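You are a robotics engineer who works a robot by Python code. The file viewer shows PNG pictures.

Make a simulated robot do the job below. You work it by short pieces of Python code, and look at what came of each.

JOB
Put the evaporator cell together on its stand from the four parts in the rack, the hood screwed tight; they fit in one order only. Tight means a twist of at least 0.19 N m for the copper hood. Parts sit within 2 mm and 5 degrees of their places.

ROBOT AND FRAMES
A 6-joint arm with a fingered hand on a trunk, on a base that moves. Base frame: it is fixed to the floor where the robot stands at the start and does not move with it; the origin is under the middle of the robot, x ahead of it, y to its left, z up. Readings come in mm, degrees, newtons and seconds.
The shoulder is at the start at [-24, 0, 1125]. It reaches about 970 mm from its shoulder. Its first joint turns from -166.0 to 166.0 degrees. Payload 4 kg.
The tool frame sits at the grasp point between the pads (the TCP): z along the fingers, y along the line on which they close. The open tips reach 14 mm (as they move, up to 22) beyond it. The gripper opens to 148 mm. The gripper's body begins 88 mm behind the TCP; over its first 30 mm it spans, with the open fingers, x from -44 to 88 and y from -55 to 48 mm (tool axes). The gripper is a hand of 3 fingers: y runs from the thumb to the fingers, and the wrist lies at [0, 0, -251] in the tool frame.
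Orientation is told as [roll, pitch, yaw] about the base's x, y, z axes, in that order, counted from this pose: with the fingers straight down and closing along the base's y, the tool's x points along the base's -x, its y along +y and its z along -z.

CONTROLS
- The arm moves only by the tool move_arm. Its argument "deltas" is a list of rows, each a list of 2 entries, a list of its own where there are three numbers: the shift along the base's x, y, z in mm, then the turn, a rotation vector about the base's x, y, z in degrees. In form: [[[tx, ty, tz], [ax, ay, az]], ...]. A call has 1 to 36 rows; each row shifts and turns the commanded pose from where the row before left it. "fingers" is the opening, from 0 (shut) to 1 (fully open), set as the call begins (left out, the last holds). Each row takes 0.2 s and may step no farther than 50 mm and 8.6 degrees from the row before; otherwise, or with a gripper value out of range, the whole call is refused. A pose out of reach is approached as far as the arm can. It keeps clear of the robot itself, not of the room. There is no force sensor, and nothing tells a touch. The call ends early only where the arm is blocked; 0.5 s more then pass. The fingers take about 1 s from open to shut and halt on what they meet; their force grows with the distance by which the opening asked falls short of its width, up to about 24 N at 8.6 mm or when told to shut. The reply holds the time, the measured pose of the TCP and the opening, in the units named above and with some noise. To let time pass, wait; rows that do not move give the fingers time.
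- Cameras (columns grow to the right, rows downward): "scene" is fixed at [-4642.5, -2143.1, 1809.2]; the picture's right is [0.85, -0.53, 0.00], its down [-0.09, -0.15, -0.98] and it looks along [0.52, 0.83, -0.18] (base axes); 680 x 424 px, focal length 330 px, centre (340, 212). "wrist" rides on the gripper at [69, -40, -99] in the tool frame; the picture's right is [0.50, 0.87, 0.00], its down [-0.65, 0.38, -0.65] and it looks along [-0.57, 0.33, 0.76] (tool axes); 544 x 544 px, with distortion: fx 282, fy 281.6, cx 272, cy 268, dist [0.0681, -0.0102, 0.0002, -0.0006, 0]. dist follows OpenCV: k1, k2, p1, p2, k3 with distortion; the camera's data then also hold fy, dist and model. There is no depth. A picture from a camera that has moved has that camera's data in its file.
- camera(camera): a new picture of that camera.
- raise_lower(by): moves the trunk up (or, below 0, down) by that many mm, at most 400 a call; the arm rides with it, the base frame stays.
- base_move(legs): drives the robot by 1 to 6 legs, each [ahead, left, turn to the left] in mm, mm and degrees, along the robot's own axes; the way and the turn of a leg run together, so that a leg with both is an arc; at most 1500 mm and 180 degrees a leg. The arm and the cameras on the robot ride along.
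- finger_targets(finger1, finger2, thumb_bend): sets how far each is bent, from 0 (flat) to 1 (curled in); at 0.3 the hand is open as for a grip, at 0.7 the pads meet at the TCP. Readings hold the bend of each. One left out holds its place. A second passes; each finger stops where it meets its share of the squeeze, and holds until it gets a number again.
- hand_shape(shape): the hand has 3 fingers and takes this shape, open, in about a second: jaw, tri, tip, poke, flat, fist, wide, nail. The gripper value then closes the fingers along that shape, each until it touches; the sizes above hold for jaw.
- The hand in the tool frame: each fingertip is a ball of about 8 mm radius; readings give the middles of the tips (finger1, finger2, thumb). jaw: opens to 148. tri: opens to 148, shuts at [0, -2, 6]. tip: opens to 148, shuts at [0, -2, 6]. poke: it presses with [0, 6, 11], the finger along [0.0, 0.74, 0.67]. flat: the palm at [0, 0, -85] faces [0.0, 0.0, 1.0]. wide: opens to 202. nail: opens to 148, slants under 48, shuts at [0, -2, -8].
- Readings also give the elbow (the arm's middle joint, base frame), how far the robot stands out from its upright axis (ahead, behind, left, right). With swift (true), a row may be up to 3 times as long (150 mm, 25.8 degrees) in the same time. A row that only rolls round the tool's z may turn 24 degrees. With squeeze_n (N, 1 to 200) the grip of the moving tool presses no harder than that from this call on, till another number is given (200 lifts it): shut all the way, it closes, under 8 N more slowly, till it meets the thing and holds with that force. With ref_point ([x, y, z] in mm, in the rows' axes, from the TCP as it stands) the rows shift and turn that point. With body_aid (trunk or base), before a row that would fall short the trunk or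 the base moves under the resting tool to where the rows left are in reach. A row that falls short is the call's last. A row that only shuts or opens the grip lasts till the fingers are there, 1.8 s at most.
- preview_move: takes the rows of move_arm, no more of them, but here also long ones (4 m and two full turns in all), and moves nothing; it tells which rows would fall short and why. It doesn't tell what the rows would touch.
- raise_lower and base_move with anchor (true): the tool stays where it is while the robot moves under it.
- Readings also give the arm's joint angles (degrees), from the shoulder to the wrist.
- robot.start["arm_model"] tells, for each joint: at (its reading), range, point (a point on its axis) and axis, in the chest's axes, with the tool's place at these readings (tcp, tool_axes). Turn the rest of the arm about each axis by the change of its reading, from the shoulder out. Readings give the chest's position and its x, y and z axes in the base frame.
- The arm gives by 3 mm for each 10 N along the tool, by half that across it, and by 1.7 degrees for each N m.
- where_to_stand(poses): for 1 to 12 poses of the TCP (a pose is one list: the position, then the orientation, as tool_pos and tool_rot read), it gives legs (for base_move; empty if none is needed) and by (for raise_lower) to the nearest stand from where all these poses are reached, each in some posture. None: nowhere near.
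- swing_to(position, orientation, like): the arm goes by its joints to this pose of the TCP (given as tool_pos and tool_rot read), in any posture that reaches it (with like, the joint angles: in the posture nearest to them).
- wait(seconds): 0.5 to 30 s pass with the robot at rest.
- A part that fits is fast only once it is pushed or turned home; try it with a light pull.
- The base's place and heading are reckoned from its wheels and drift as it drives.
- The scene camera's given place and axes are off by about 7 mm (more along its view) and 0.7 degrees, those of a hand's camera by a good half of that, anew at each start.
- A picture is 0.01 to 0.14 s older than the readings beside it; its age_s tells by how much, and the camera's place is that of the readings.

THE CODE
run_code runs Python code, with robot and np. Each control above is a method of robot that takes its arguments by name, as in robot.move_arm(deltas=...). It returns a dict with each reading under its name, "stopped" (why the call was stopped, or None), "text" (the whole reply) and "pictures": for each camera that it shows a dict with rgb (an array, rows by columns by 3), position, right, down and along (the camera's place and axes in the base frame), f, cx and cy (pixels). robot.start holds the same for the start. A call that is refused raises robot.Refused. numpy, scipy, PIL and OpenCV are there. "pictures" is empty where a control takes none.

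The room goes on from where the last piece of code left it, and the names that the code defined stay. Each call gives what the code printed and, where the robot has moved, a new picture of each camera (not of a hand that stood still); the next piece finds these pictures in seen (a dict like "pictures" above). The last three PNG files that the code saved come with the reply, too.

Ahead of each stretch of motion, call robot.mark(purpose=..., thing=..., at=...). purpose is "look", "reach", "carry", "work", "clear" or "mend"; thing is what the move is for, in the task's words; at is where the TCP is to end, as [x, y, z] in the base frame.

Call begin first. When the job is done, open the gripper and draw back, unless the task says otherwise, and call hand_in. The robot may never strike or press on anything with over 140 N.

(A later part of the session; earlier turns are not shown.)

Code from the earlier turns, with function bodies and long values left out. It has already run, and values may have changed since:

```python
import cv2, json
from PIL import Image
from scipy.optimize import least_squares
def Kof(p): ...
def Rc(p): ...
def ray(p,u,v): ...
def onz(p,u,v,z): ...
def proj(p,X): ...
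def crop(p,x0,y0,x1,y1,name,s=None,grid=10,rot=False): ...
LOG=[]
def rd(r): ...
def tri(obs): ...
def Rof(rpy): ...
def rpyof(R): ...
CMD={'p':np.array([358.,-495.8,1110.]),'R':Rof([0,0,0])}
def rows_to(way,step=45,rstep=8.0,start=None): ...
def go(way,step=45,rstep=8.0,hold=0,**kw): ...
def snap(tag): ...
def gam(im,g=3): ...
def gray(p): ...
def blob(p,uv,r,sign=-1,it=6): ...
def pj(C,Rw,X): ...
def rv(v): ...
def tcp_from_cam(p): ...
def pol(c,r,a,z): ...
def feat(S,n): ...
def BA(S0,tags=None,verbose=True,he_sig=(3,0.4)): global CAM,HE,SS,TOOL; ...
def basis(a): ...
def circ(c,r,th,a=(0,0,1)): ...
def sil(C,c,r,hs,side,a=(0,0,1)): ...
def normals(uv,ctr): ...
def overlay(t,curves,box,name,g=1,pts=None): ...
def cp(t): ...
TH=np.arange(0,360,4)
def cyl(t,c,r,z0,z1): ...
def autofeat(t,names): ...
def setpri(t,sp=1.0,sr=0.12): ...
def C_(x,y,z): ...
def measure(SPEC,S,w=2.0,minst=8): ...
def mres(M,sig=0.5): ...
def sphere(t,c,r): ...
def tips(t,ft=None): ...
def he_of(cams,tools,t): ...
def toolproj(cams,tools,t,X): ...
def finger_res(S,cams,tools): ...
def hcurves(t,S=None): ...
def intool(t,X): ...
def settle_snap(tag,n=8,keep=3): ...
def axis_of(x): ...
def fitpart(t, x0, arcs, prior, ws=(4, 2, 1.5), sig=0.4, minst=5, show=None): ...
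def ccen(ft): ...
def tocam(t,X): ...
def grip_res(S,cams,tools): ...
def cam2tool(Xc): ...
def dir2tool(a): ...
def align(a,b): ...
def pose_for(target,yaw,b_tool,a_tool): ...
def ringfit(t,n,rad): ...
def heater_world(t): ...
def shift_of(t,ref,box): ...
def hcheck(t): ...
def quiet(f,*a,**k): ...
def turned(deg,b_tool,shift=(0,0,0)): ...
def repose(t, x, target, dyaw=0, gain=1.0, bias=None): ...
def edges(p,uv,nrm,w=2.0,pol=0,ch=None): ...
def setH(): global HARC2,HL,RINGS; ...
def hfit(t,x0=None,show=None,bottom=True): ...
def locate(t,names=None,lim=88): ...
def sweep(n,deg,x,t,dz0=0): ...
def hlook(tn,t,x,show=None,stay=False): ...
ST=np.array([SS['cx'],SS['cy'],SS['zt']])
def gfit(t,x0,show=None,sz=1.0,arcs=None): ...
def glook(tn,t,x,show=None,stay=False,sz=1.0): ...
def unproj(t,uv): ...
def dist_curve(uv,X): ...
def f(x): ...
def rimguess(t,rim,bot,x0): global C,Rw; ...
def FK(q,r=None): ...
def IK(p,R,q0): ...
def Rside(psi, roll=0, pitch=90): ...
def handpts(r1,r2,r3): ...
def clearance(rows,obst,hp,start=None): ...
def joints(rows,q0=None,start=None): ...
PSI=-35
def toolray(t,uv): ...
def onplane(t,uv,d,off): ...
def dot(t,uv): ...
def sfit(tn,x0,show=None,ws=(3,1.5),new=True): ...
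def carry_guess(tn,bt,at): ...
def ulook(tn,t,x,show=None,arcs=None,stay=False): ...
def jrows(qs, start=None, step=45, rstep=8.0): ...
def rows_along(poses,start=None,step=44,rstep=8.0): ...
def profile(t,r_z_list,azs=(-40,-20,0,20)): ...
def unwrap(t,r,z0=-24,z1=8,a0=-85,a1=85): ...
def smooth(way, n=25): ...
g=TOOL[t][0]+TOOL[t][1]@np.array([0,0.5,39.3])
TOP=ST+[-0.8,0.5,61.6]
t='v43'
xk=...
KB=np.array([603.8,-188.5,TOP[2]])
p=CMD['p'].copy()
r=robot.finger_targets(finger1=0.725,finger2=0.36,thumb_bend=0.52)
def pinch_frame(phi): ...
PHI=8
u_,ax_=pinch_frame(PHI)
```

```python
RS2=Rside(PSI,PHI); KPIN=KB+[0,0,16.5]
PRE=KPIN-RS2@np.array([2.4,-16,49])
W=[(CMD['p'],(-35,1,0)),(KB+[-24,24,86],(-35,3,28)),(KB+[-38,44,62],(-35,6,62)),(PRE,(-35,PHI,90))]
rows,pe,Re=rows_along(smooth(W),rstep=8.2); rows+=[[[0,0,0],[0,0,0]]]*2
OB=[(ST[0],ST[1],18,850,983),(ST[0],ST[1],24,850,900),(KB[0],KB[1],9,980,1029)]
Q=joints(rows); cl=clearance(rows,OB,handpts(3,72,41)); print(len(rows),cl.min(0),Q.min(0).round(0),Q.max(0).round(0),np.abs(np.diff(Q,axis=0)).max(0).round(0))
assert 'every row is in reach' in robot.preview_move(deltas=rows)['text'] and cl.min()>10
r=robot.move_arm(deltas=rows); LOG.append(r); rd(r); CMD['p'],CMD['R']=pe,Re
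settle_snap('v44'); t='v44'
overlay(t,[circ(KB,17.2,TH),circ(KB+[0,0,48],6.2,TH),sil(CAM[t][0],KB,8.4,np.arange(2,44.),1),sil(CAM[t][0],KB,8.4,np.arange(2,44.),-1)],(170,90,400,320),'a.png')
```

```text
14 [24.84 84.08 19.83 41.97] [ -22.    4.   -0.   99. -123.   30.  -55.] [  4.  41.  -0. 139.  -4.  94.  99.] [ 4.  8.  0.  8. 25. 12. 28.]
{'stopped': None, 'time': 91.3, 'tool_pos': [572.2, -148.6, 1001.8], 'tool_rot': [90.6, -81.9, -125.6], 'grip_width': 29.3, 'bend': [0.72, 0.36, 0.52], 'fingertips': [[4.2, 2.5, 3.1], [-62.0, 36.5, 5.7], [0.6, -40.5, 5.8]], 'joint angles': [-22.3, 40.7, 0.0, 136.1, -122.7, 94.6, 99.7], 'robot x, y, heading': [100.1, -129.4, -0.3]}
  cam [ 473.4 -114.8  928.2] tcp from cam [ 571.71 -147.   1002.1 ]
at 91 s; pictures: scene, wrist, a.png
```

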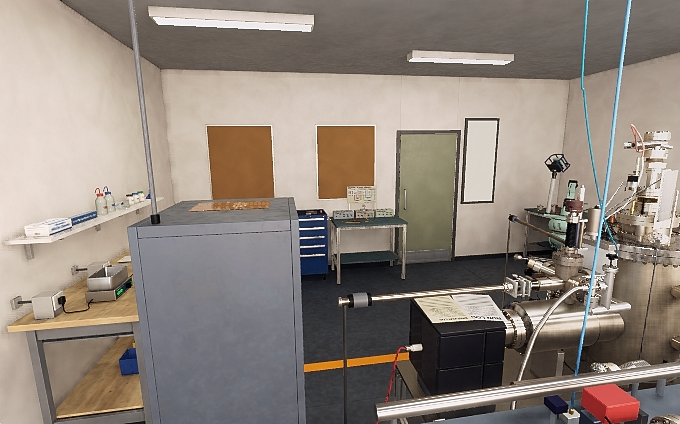

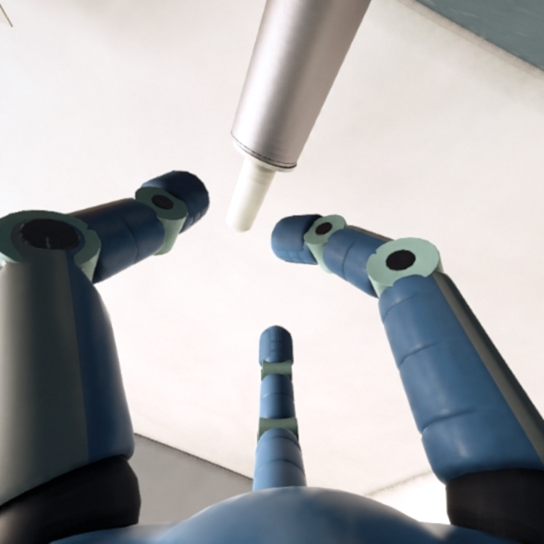

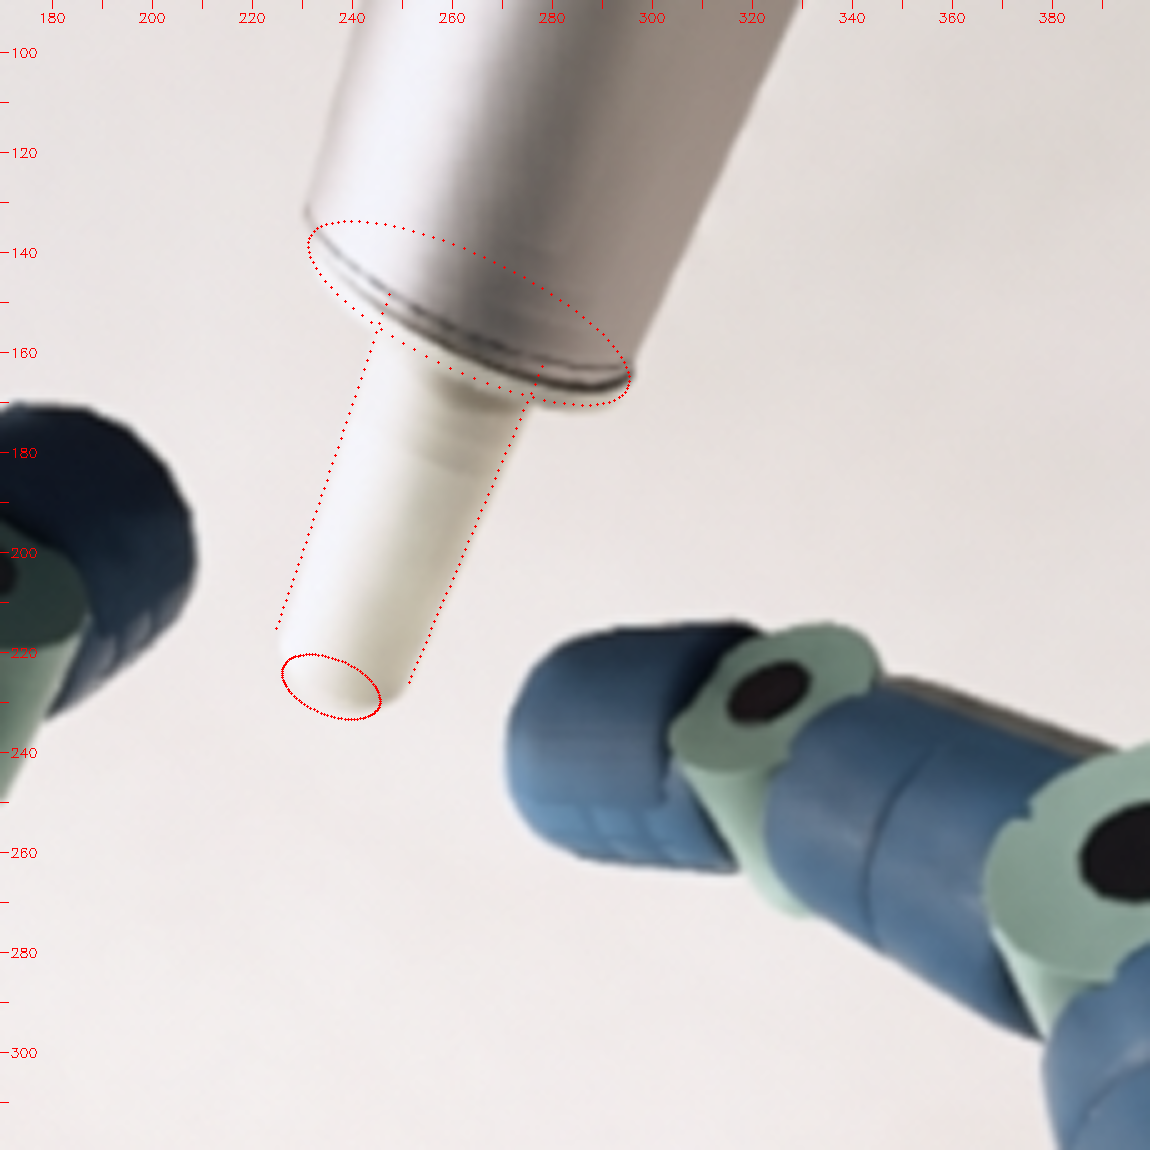

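```python
t='v44'
KS=[(2,17.1,20,85,0),('sil',8.4,12,42,1,0),('sil',8.4,12,42,-1,0),(-1.7,17.7,-60,80,2),('sil',17.7,-40,-5,1,0),('sil',17.7,-40,-5,-1,0)]
xk=fitpart(t,[*(KB-[0,0,2]),0,0],KS,lambda x:x[3:]/0.3,ws=(2.5,1.5),minst=1.5)
print(xk[:3]-ST,intool(t,xk[:3]+[0,0,16.5]))
def caps(ft):
    ft=np.array(ft,float); out=[]
    for f,d in zip(ft,[(.866,.5),(-.866,.5),(0,-1)]): out.append(f+[2.5*d[0],2.5*d[1],-1.5])
    return np.array(out)
cs=caps(r['fingertips']); print(cs)
overlay(t,[sphere(t,TOOL[t][0]+TOOL[t][1]@c,10.3) for c in cs]+[circ(xk[:3],17.2,TH),circ(xk[:3]+[0,0,2],17.2,TH),circ(xk[:3]+[0,0,48],6.2,TH),circ(xk[:3]+[0,0,44],8.4,TH)],(130,120,360,290),'a.png',g=2)
```

```text
v44 fit [ 604.45 -189.3   979.12    0.81    1.01] sd [0.47 0.28 0.23 0.57 0.34] res [(7, 0.28, 0.72), (8, 0.21, 0.1), (8, -0.09, 0.68), (17, -0.02, 0.23), (8, -0.36, 0.54), (8, 0.2, 0.55)]
[ 0.09  0.51 59.97] [  4.32 -16.22  50.43]
[[  6.37   3.75   1.6 ]
 [-64.17  37.75   4.2 ]
 [  0.6  -43.     4.3 ]]
at 91 s; pictures: a.png
```

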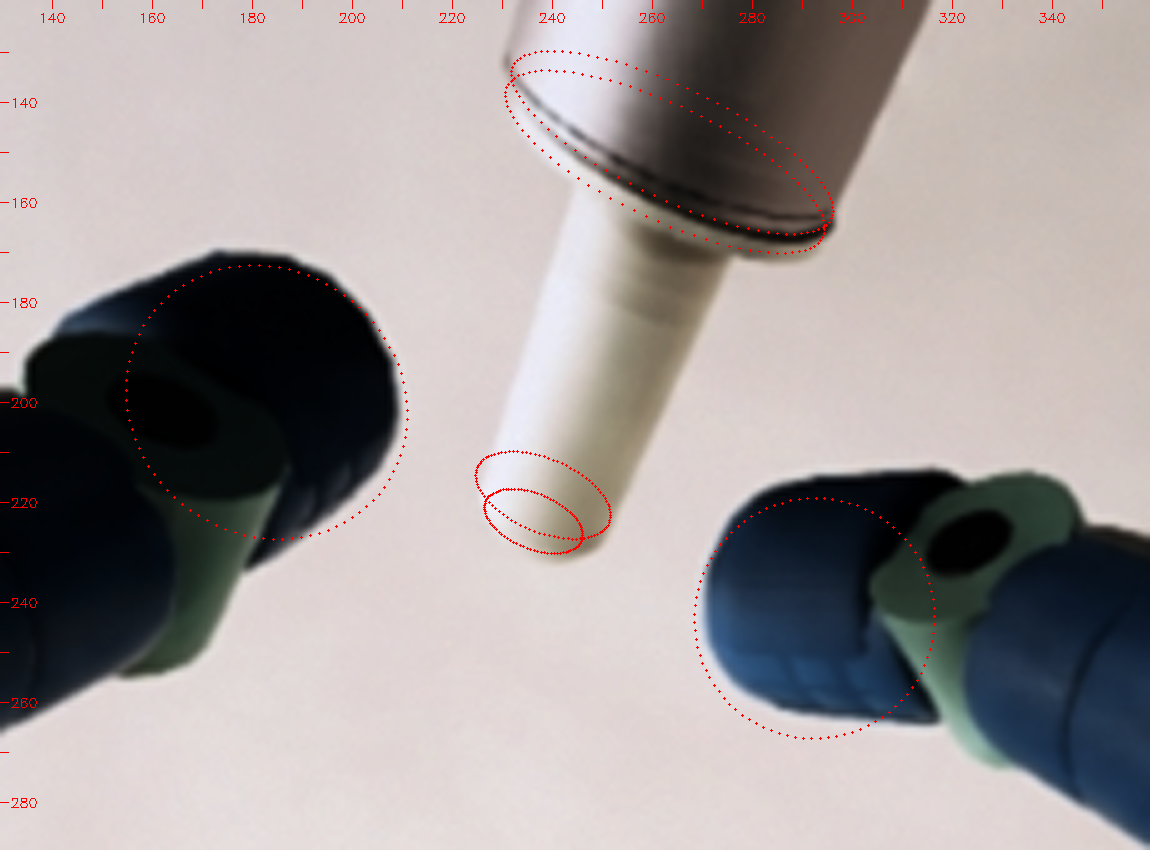

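```python
PHI=11; RS2=Rside(PSI,PHI); u_,ax_=pinch_frame(PHI)
bias=TOOL[t][0]-CMD['p']; print(bias)
GP=xk[:3]+[0,0,16.8]-RS2@np.array([4.2,-15.8,3.6])-bias
r=go([(GP-RS2@np.array([0,0,22]),RS2,26),(GP,RS2,7.5)],hold=2,squeeze_n=5)
settle_snap('v45'); t='v45'
KS2=[(2,17.1,-30,60,0),('sil',8.4,28,42,1,0),('sil',8.4,12,42,-1,0),(-1.7,17.7,-60,60,2),('sil',17.7,-30,-5,1,0),('sil',17.7,-30,-5,-1,0)]
xk=fitpart(t,xk,KS2,lambda x:x[3:]/0.5,ws=(4,2.5,1.5),minst=1.5,show=((150,120,380,330),'a.png'))
print(xk[:3]-ST,intool(t,xk[:3]+16.5*axis_of(xk)))
```

```text
[-0.57 -0.03  0.29]
{'stopped': None, 'time': 92.6, 'tool_pos': [611.6, -175.1, 1002.9], 'tool_rot': [90.2, -79.0, -125.3], 'grip_width': 29.3, 'bend': [0.72, 0.36, 0.52], 'fingertips': [[4.2, 2.5, 3.1], [-62.0, 36.5, 5.7], [0.6, -40.5, 5.8]], 'joint angles': [-15.9, 40.7, 0.0, 131.6, -129.2, 91.4, 99.4], 'robot x, y, heading': [100.1, -129.4, -0.3]}
  cmd [ 610.5  -175.16 1002.78] [  90.  -79. -125.] err [1.1  0.06 0.12]
  cam [ 514.2 -141.3  926.7] tcp from cam [ 610.27 -176.7  1002.06]
v45 fit [ 604.29 -189.11  979.3     0.62    1.46] sd [0.28 0.16 0.2  0.51 0.32] res [(6, -0.24, 0.76), (8, 0.15, 0.12), (8, -0.21, 0.9), (15, 0.0, 0.31), (8, -0.18, 0.61), (8, 0.26, 0.65)]
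[-0.07  0.7  60.15] [  4.1  -15.07   2.29]
at 93 s; pictures: scene, wrist, a.png
```

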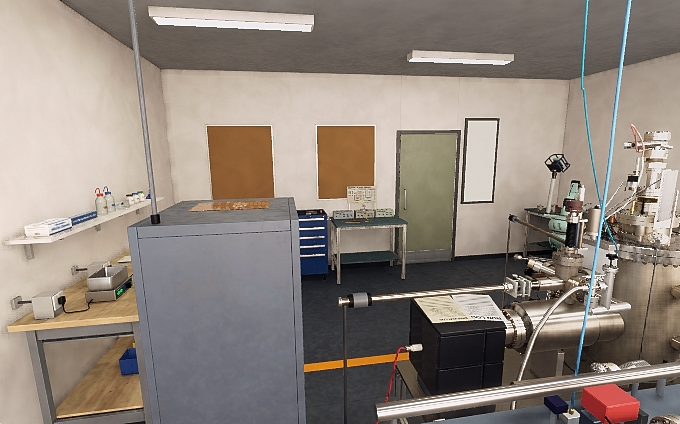

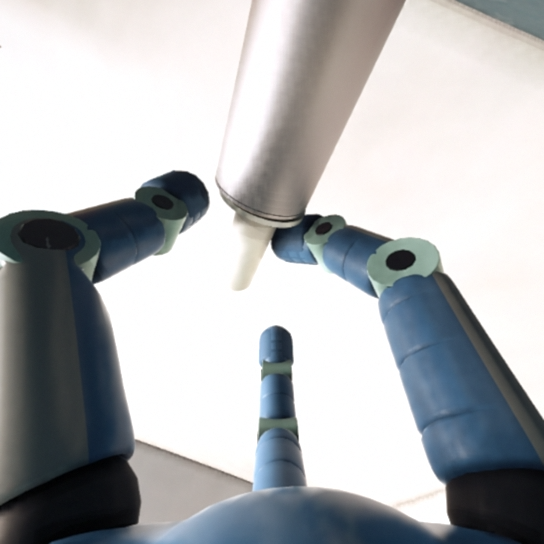

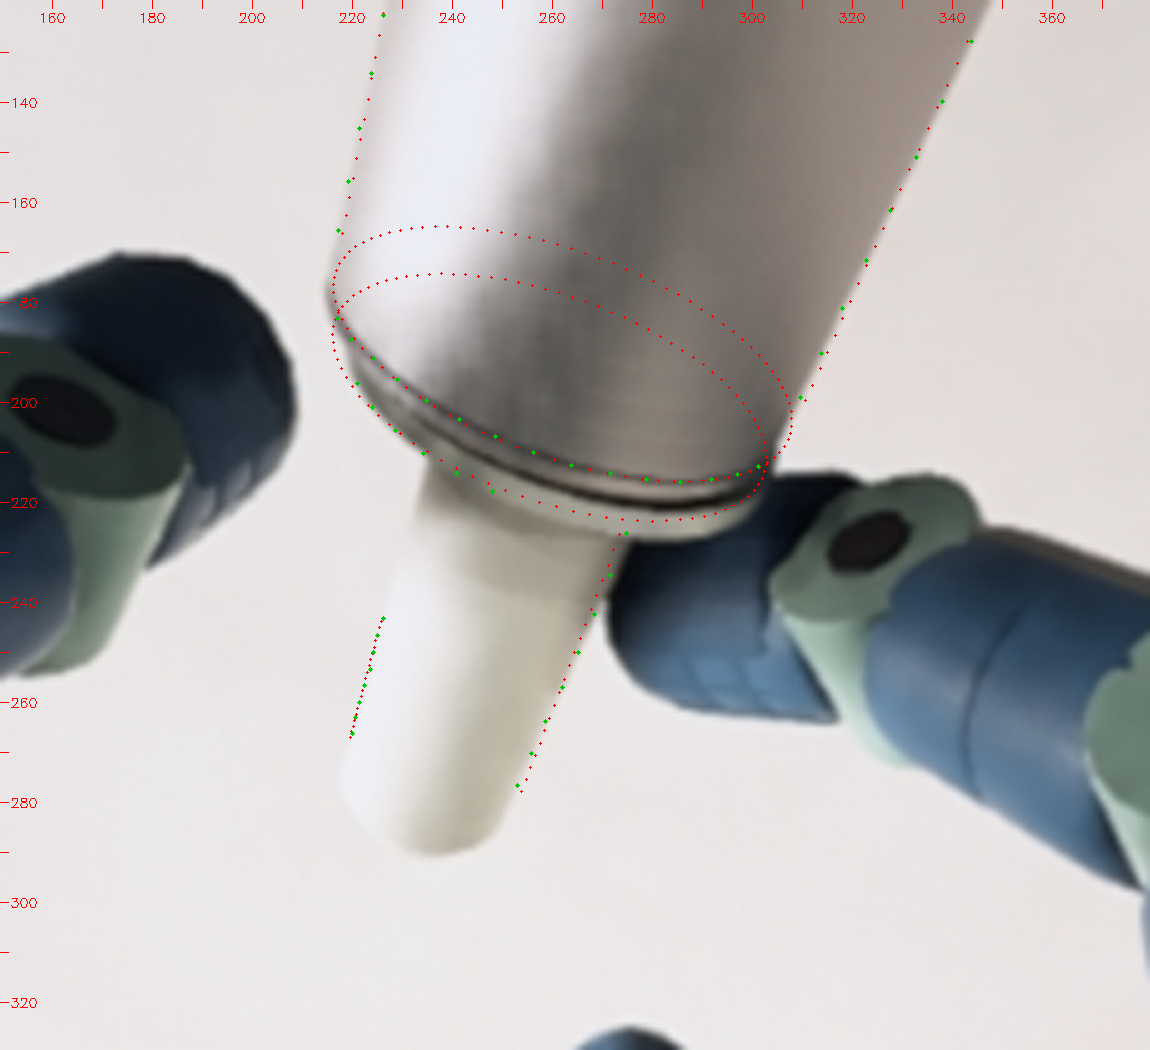

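```python
p=settle_snap('v46')
Image.fromarray(cv2.resize(p['rgb'],None,fx=2,fy=2,interpolation=cv2.INTER_CUBIC)).save('a.png')
rd(LOG[-1])
```

```text
cam [ 514.2 -141.3  926.7] tcp from cam [ 610.27 -176.7  1002.06]
{'stopped': None, 'time': 92.6, 'tool_pos': [611.6, -175.1, 1002.9], 'tool_rot': [90.2, -79.0, -125.3], 'grip_width': 29.3, 'bend': [0.72, 0.36, 0.52], 'fingertips': [[4.2, 2.5, 3.1], [-62.0, 36.5, 5.7], [0.6, -40.5, 5.8]], 'joint angles': [-15.9, 40.7, 0.0, 131.6, -129.2, 91.4, 99.4], 'robot x, y, heading': [100.1, -129.4, -0.3]}
at 93 s; pictures: a.png
```

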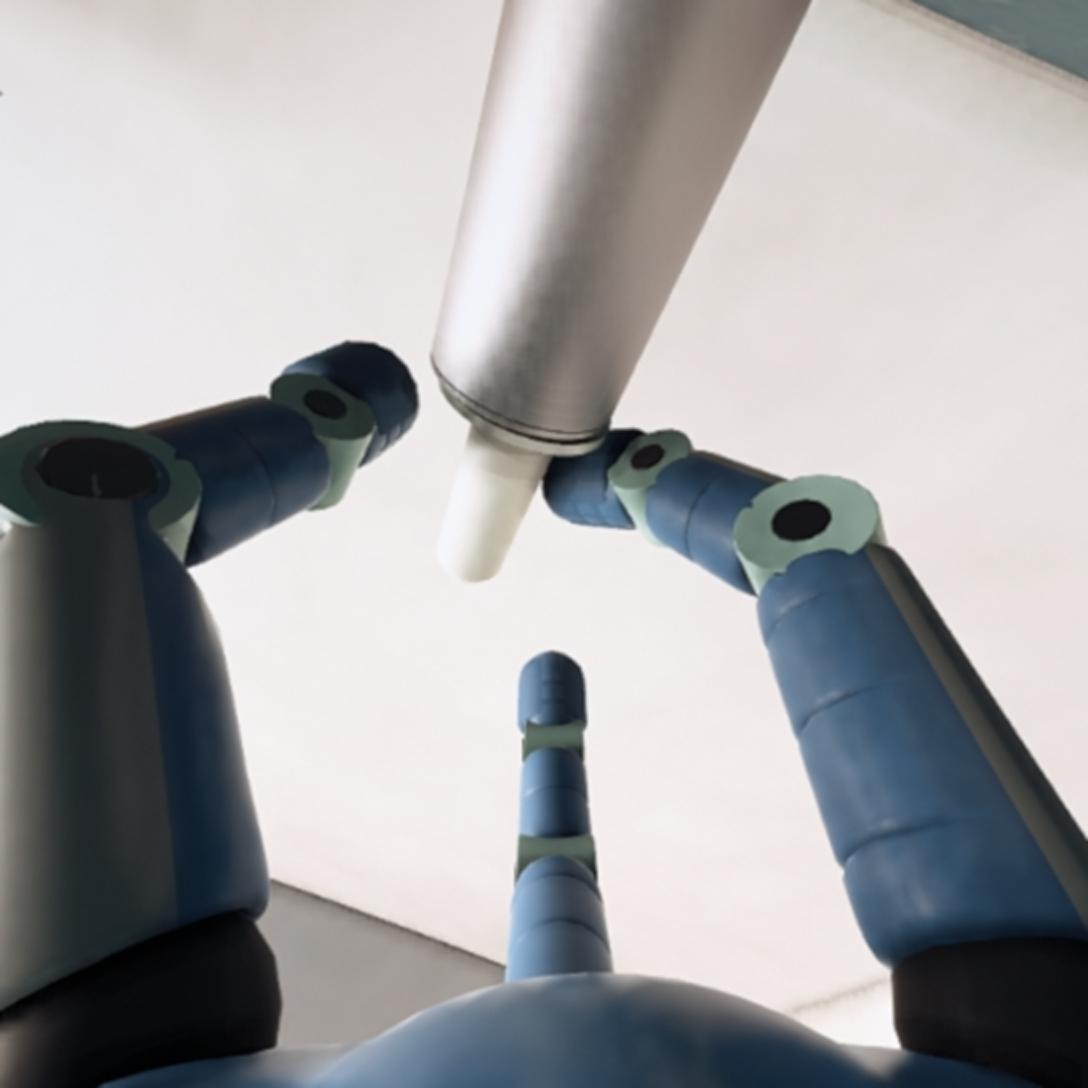

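```python
robot.mark(purpose='reach',thing='crucible',at=CMD['p'].round(1).tolist())
r=robot.finger_targets(thumb_bend=0.64); LOG.append(r); rd(r)
p=settle_snap('v47')
Image.fromarray(cv2.resize(p['rgb'][120:340,160:380],None,fx=5,fy=5,interpolation=cv2.INTER_CUBIC)).save('a.png')
print(r['text'])
```

```text
{'stopped': None, 'time': 93.9, 'tool_pos': [611.5, -175.2, 1003.0], 'tool_rot': [90.0, -79.0, -125.2], 'grip_width': 19.1, 'bend': [0.72, 0.36, 0.6], 'fingertips': [[4.2, 2.5, 3.1], [-62.0, 36.5, 5.7], [-0.1, -31.0, 7.6]], 'joint angles': [-15.9, 40.7, 0.0, 131.6, -129.2, 91.4, 99.4], 'robot x, y, heading': [100.1, -129.4, -0.3]}
  cam [ 514.2 -141.4  926.7] tcp from cam [ 610.27 -176.8  1002.06]
time: 93.9
tool_pos: [611.5, -175.2, 1003.0]
tool_rot: [90.0, -79.0, -125.2]
grip_width: 19.1
shape: fingers
bend: [0.72, 0.36, 0.6]
fingertips: [[4.2, 2.5, 3.1], [-62.0, 36.5, 5.7], [-0.1, -31.0, 7.6]]
joint angles: [-15.9, 40.7, 0.0, 131.6, -129.2, 91.4, 99.4]
elbow: [372.8, -56.5, 1346.3]
trunk travel left (down, up): [-275.0, 42.0]
robot x, y, heading: [100.1, -129.4, -0.3]
stands out: [542.0, 278.0, 355.0, 260.0]
chest position: [45.0, -129.3, 1128.6]
chest axes: [[0.9912, 0.0005, -0.1322], [-0.0005, 1.0, 0.0], [0.1322, 0.0001, 0.9912]]
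at 94 s; pictures: scene, wrist, a.png
```

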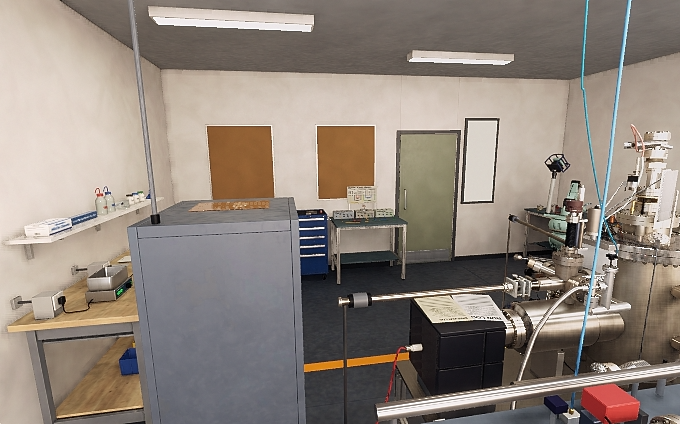

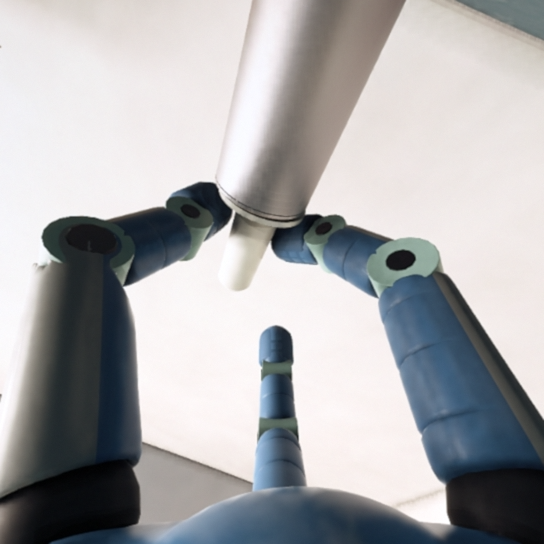

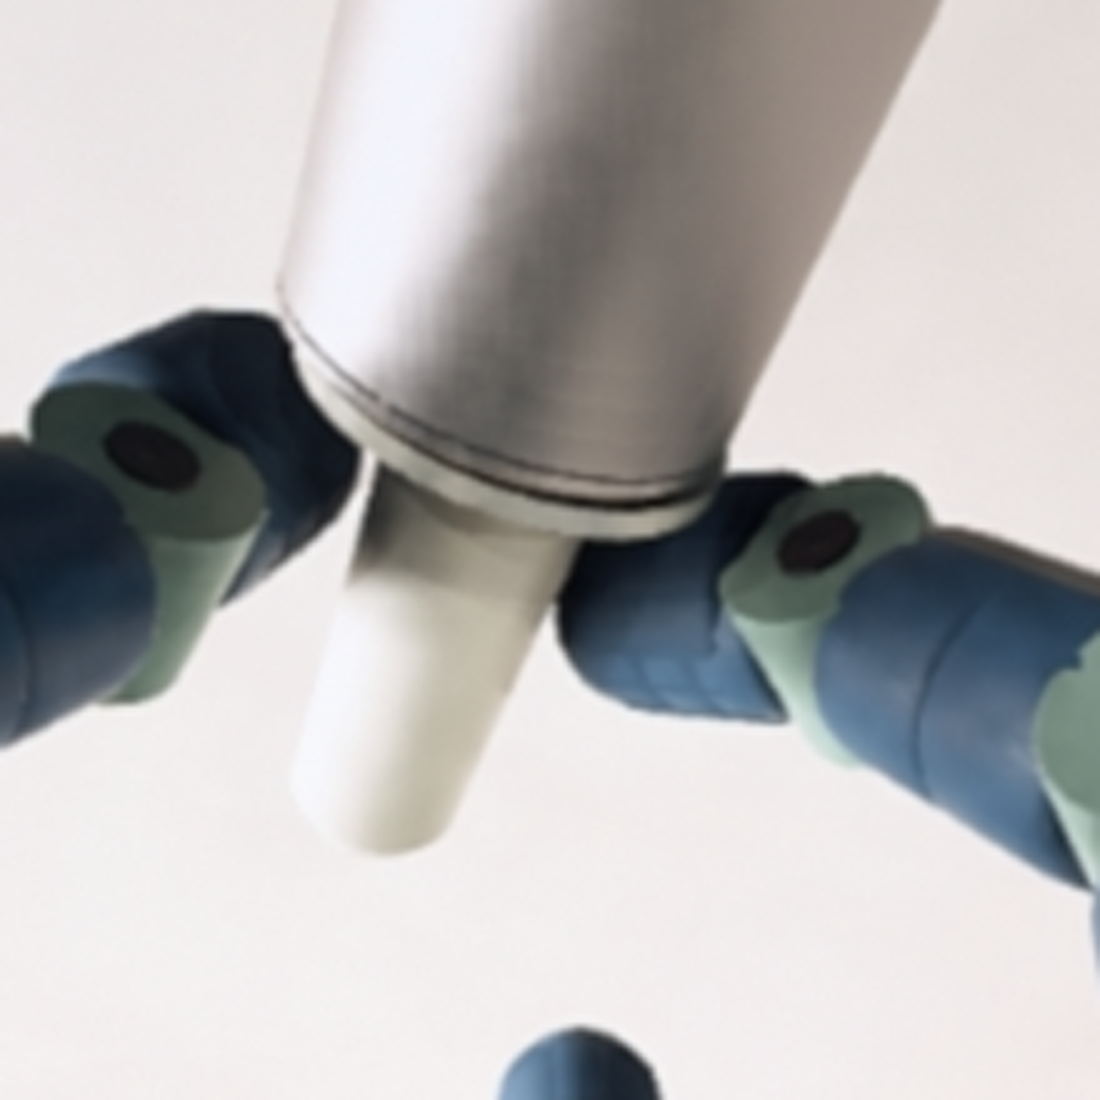

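```python
r=robot.wait(seconds=1.0); LOG.append(r); rd(r)
p=settle_snap('v48')
Image.fromarray(cv2.resize(p['rgb'][120:340,160:380],None,fx=5,fy=5,interpolation=cv2.INTER_CUBIC)).save('a.png')
```

```text
{'stopped': None, 'time': 94.9, 'tool_pos': [611.5, -175.1, 1002.9], 'tool_rot': [90.0, -78.9, -125.2], 'grip_width': 11.8, 'bend': [0.72, 0.36, 0.63], 'fingertips': [[3.6, 3.7, 5.2], [-62.0, 36.5, 5.7], [0.5, -23.9, 7.4]], 'joint angles': [-15.9, 40.7, 0.0, 131.6, -129.2, 91.4, 99.4], 'robot x, y, heading': [100.1, -129.4, -0.3]}
  cam [ 514.2 -141.3  926.7] tcp from cam [ 610.27 -176.7  1002.06]
at 95 s; pictures: scene, wrist, a.png
```

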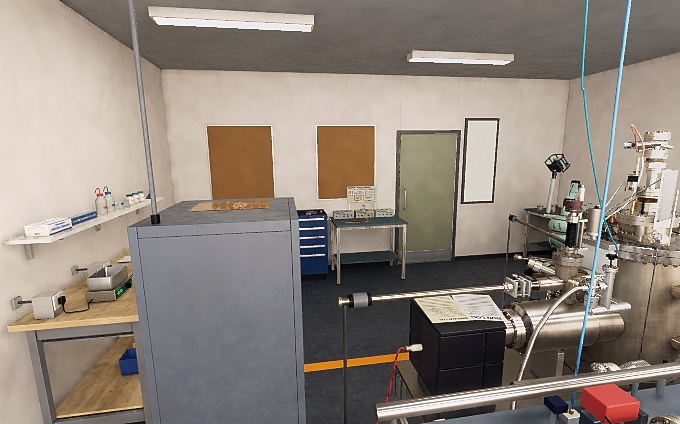

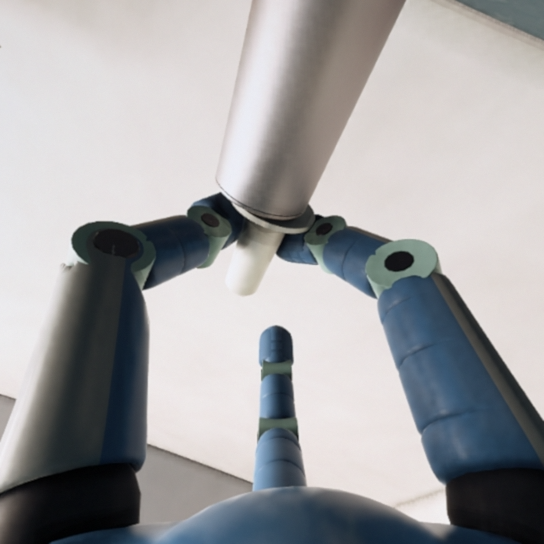

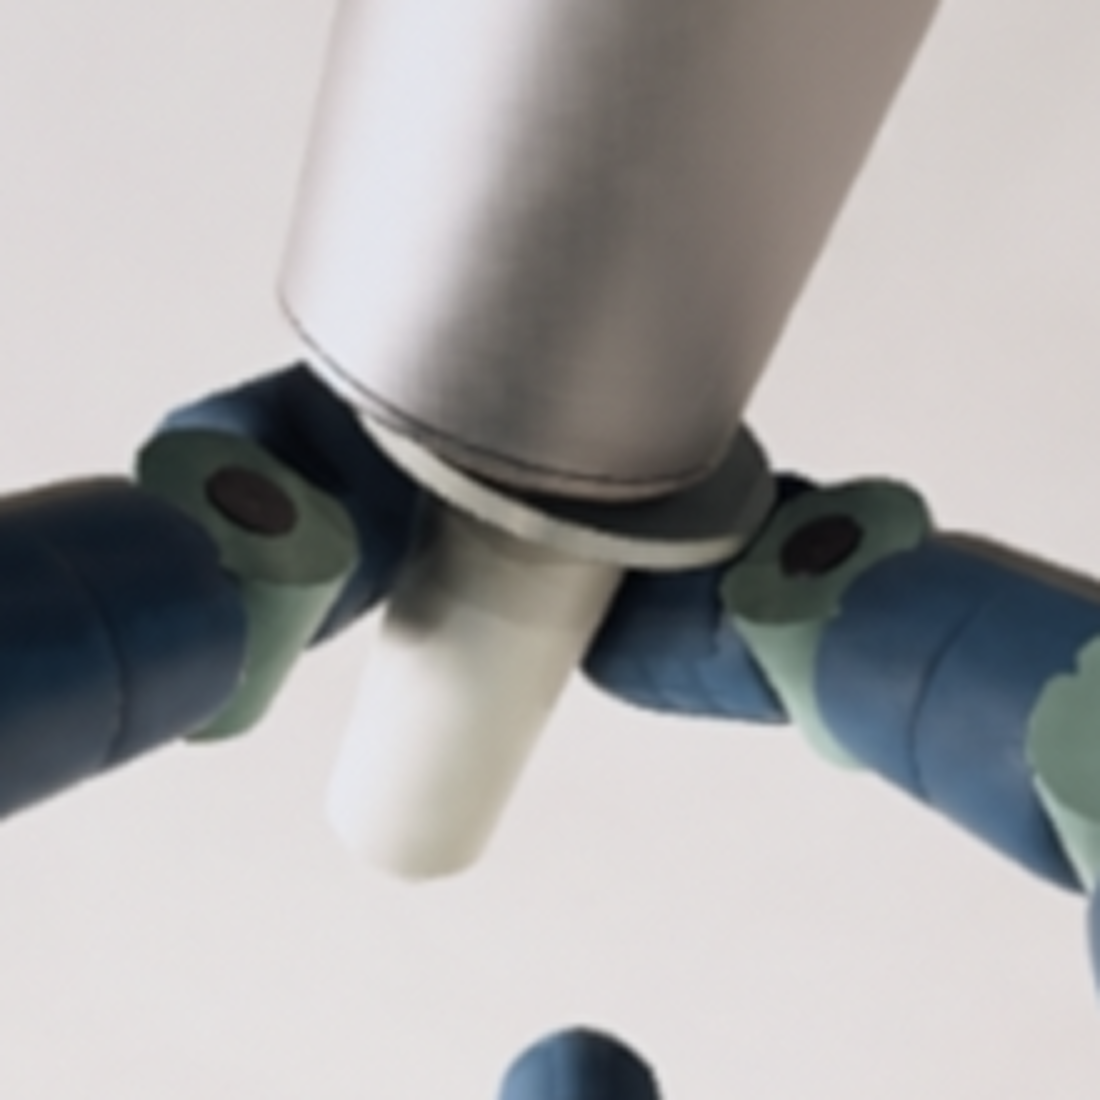

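```python
t='v48'
u,ax=pinch_frame(11)
x0=xk.copy(); x0[:3]+=TOOL[t][1]@(u*5.5)
KP=[(2,17.1,-30,70,0),(0,17.1,35,110,0),('sil',8.4,28,42,1,0),('sil',8.4,26,42,-1,0)]
pri=lambda x:np.r_[(x[2]-xk[2])/1.0,(x[3:]-xk[3:])/4]
xp=fitpart(t,x0,KP,pri,ws=(5,3,1.5),minst=2,show=((200,180,330,310),'a.png'))
b=intool(t,xp[:3]); a=axis_of(xp)@TOOL[t][1]; print(b,a)
ft=np.array(LOG[-1]['fingertips']); c=caps(ft)
for i in (0,2):
    d=c[i]-b; h=d@a; print(i,'h',h,'radial',d-h*a,np.linalg.norm(d-h*a))
    d=ft[i]-b; h=d@a; print(i,'tip h',h,'radial',d-h*a,np.linalg.norm(d-h*a))
```

```text
v48 fit [ 605.68 -185.95  979.23    0.79    2.23] sd [0.92 0.44 0.92 1.51 0.75] res [(8, -0.19, 0.71), (4, 0.21, 0.88), (8, 0.18, 0.4), (8, 0.14, 0.71)]
[ 20.9  -15.36   1.74] [-0.97  0.23 -0.01]
0 h 19.396024472054048 radial [ 3.73 15.84  2.17] 16.417252304747773
0 tip h 21.198038597375593 radial [ 3.32 14.17  3.69] 15.017866317015084
2 h 17.26259987565688 radial [ -3.61 -15.02   4.35] 16.046504596433515
2 tip h 17.823276104329572 radial [ -3.06 -12.65   5.85] 14.269881814350507
at 95 s; pictures: a.png
```

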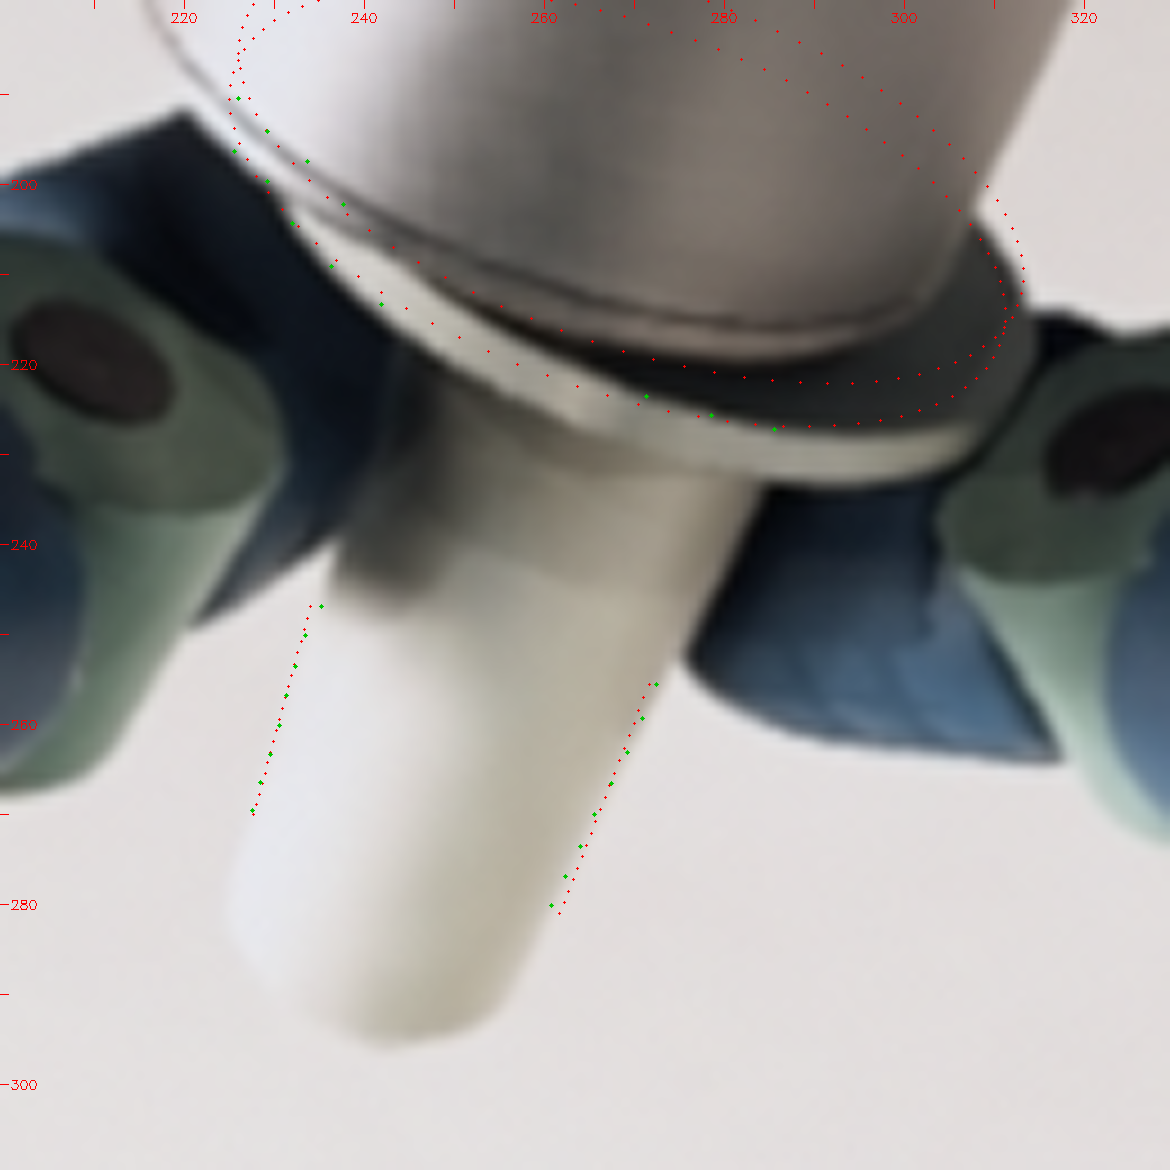

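```python
x0=xp.copy(); x0[2]+=1.2; x0[:3]+=TOOL[t][1]@np.array([0,0.8,-1.0])
KP=[(2.6,17.1,-50,-15,0),(2.6,17.1,30,55,-1),(0,17.1,-5,50,1),(0,17.1,88,115,1),('sil',8.4,28,42,1,0),('sil',8.4,14,42,-1,0)]
pri=lambda x:np.r_[(x[2]-xk[2])/3.0,(x[3:]-xk[3:])/6]
xp=fitpart(t,x0,KP,pri,ws=(3,2,1.5),minst=2,show=((200,180,330,310),'a.png'))
b=intool(t,xp[:3]); a=axis_of(xp)@TOOL[t][1]; print(b,a)
for i in (0,2):
    d=c[i]-b; h=d@a; print(i,'h',h,'radial',d-h*a,np.linalg.norm(d-h*a))
    d=ft[i]-b; h=d@a; print(i,'tip h',h,'radial',d-h*a,np.linalg.norm(d-h*a))
```

```text
v48 fit [ 600.97 -181.97  974.83    7.13   -3.43] sd [1.83 0.84 1.76 2.28 1.05] res [(5, -0.08, 0.52), (5, -0.11, 0.22), (5, 0.03, 0.23), (7, 0.08, 0.26), (8, 0.02, 0.62)]
[ 25.33 -15.67  -4.41] [-0.97  0.21  0.14]
0 h 24.40180747549597 radial [ 4.06 15.44  4.81] 16.67625886965392
0 tip h 26.43510897390475 radial [ 3.86 13.76  6.04] 15.51528618936549
2 h 23.147458650788494 radial [ -2.42 -15.64   7.18] 17.379924668695278
2 tip h 23.880562162845166 radial [ -1.71 -13.3    8.58] 15.917397814954153
at 95 s; pictures: a.png
```

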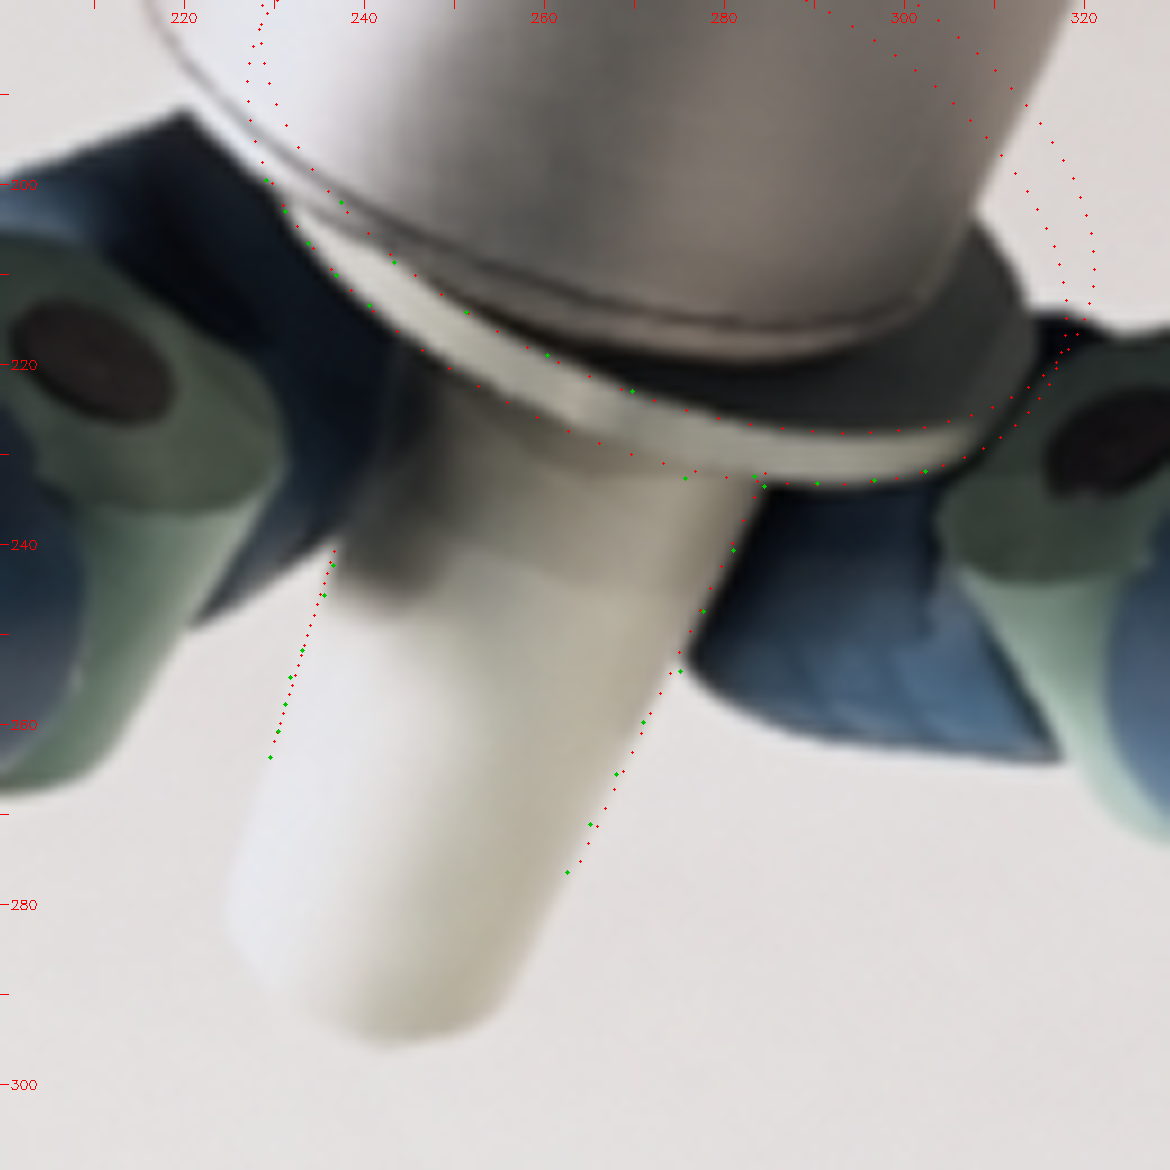

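```python
def d2curve(uv,P):
    # distance of points P to polyline uv
    A=uv[:-1]; B=uv[1:]; out=[]
    for q in P:
        tt=np.clip(((q-A)*(B-A)).sum(1)/((B-A)**2).sum(1),0,1); out.append(np.min(np.linalg.norm(A+tt[:,None]*(B-A)-q,axis=1)))
    return np.array(out)
P0=np.array([[243.3,208.7],[251.3,214.2],[260.3,218.9],[269.8,223],[280,226.3],[292,227.5],[302,226.8],[308.5,203.6],[312,208.8],[314.3,216]])
P1=np.array([[231.3,203],[236.7,209.9],[240.5,213.4],[250,220.8],[290.3,233.1],[296.7,232.8],[302.3,231.8],[308,229]])
PL=np.array([[236.6,242.3],[235.6,245.6],[233.1,251.7],[231.2,257.8],[229.6,263.7],[227.6,269.6]])
PR=np.array([[284.5,233.5],[281,240.6],[277.7,247.4],[271,259.8],[268,265.5],[265.1,271.1],[262.5,276.4]])
C,Rw=CAM[t]; A360=np.linspace(0,360,181)
def f(x):
    a=axis_of(x)
    return np.r_[d2curve(pj(C,Rw,circ(x[:3],x[6],A360,a)),P0)/.4,d2curve(pj(C,Rw,circ(x[:3]+a*x[5],x[6],A360,a)),P1)/.4,
      d2curve(pj(C,Rw,sil(C,x[:3],x[7],np.linspace(0,50,11),1,a)),PL)/.4,d2curve(pj(C,Rw,sil(C,x[:3],x[7],np.linspace(0,50,11),-1,a)),PR)/.4,(x[2]-979.5)/1.5,(x[5]-2.5)/.5,(x[6]-17.15)/.2,(x[7]-8.4)/.15]
s=least_squares(f,[604.5,-185,979.5,2,0,2.5,17.15,8.4]); xp=s.x; print(xp,np.sqrt(np.diag(np.linalg.inv(s.jac.T@s.jac))),np.std(s.fun))
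a_=axis_of(xp)
overlay(t,[circ(xp[:3],xp[6],TH,a_),circ(xp[:3]+a_*xp[5],xp[6],TH,a_),circ(xp[:3]+a_*48.5,6.25,TH,a_),circ(xp[:3]+a_*46,8.4,TH,a_),sil(C,xp[:3],xp[7],np.linspace(0,46,30),1,a_),sil(C,xp[:3],xp[7],np.linspace(0,46,30),-1,a_)],(200,180,330,310),'a.png')
b=intool(t,xp[:3]); a=axis_of(xp)@TOOL[t][1]; print(b,a)
for i in (0,2):
    d=c[i]-b; h=d@a; print(i,'h',h,'radial',d-h*a,np.linalg.norm(d-h*a))
    d=ft[i]-b; h=d@a; print(i,'tip h',h,'radial',d-h*a,np.linalg.norm(d-h*a))
```

```text
[ 607.19 -184.78  981.02    0.05   -0.25    2.47   16.96    8.53] [0.95 0.42 0.5  0.43 0.27 0.12 0.17 0.1 ] 0.7598866434162095
[ 19.5  -13.23   2.29] [-0.98  0.19  0.  ]
0 h 16.926707593124043 radial [ 2.89 14.98  1.35] 15.313608546122312
0 tip h 18.82215316347131 radial [ 2.58 13.37  2.84] 13.910977003414096
2 h 16.18411882209838 radial [ -3.11 -16.23   3.55] 16.903163159841633
2 tip h 16.6617800971488 radial [ -2.64 -13.82   5.05] 14.949439082511436
at 95 s; pictures: a.png
```

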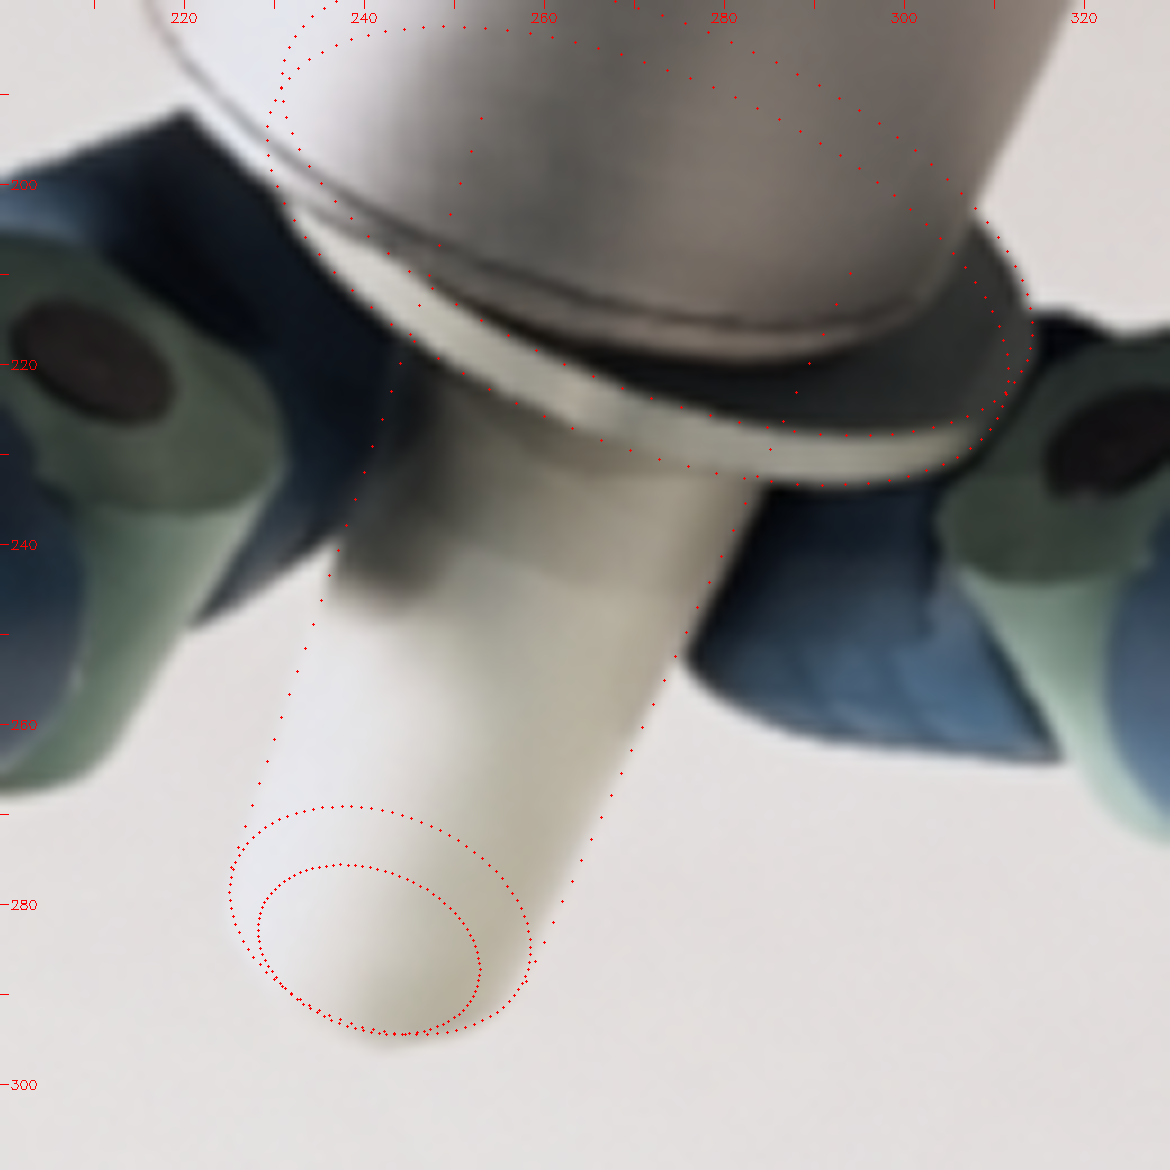

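```python
bK,aK=b.copy(),a.copy()
robot.mark(purpose='carry',thing='crucible',at=[607,-203,1020])
p0=CMD['p'].copy()
r=go([(p0+[0,0,3],None),(p0+[0,0,9],None),(p0+[0,0,16],None)])
p=settle_snap('v49')
t='v49'
def showK(t,b,a,box,name,extra=[]):
    C,Rw=CAM[t]; g=TOOL[t][0]+TOOL[t][1]@b; a_=TOOL[t][1]@a
    overlay(t,[circ(g,17,TH,a_),circ(g+a_*2.5,17,TH,a_),circ(g+a_*49,6.25,TH,a_),circ(g+a_*46.5,8.45,TH,a_),sil(C,g,8.5,np.linspace(0,46,30),1,a_),sil(C,g,8.5,np.linspace(0,46,30),-1,a_)]+extra,box,name)
showK(t,bK,aK,(180,150,350,320),'a.png')
```

```text
{'stopped': None, 'time': 95.8, 'tool_pos': [610.3, -175.9, 1019.2], 'tool_rot': [90.0, -79.0, -124.9], 'grip_width': 11.8, 'bend': [0.71, 0.36, 0.63], 'fingertips': [[3.6, 3.7, 5.2], [-62.0, 36.5, 5.7], [0.5, -23.9, 7.4]], 'joint angles': [-16.0, 37.8, 0.0, 132.6, -129.2, 90.1, 97.9], 'robot x, y, heading': [100.1, -129.4, -0.3]}
  cmd [ 610.5  -175.16 1018.78] [  90.  -79. -125.] err [-0.2  -0.74  0.42]
  cam [ 514.3 -140.1  943.3] tcp from cam [ 610.37 -175.5  1018.66]
at 96 s; pictures: scene, wrist, a.png
```

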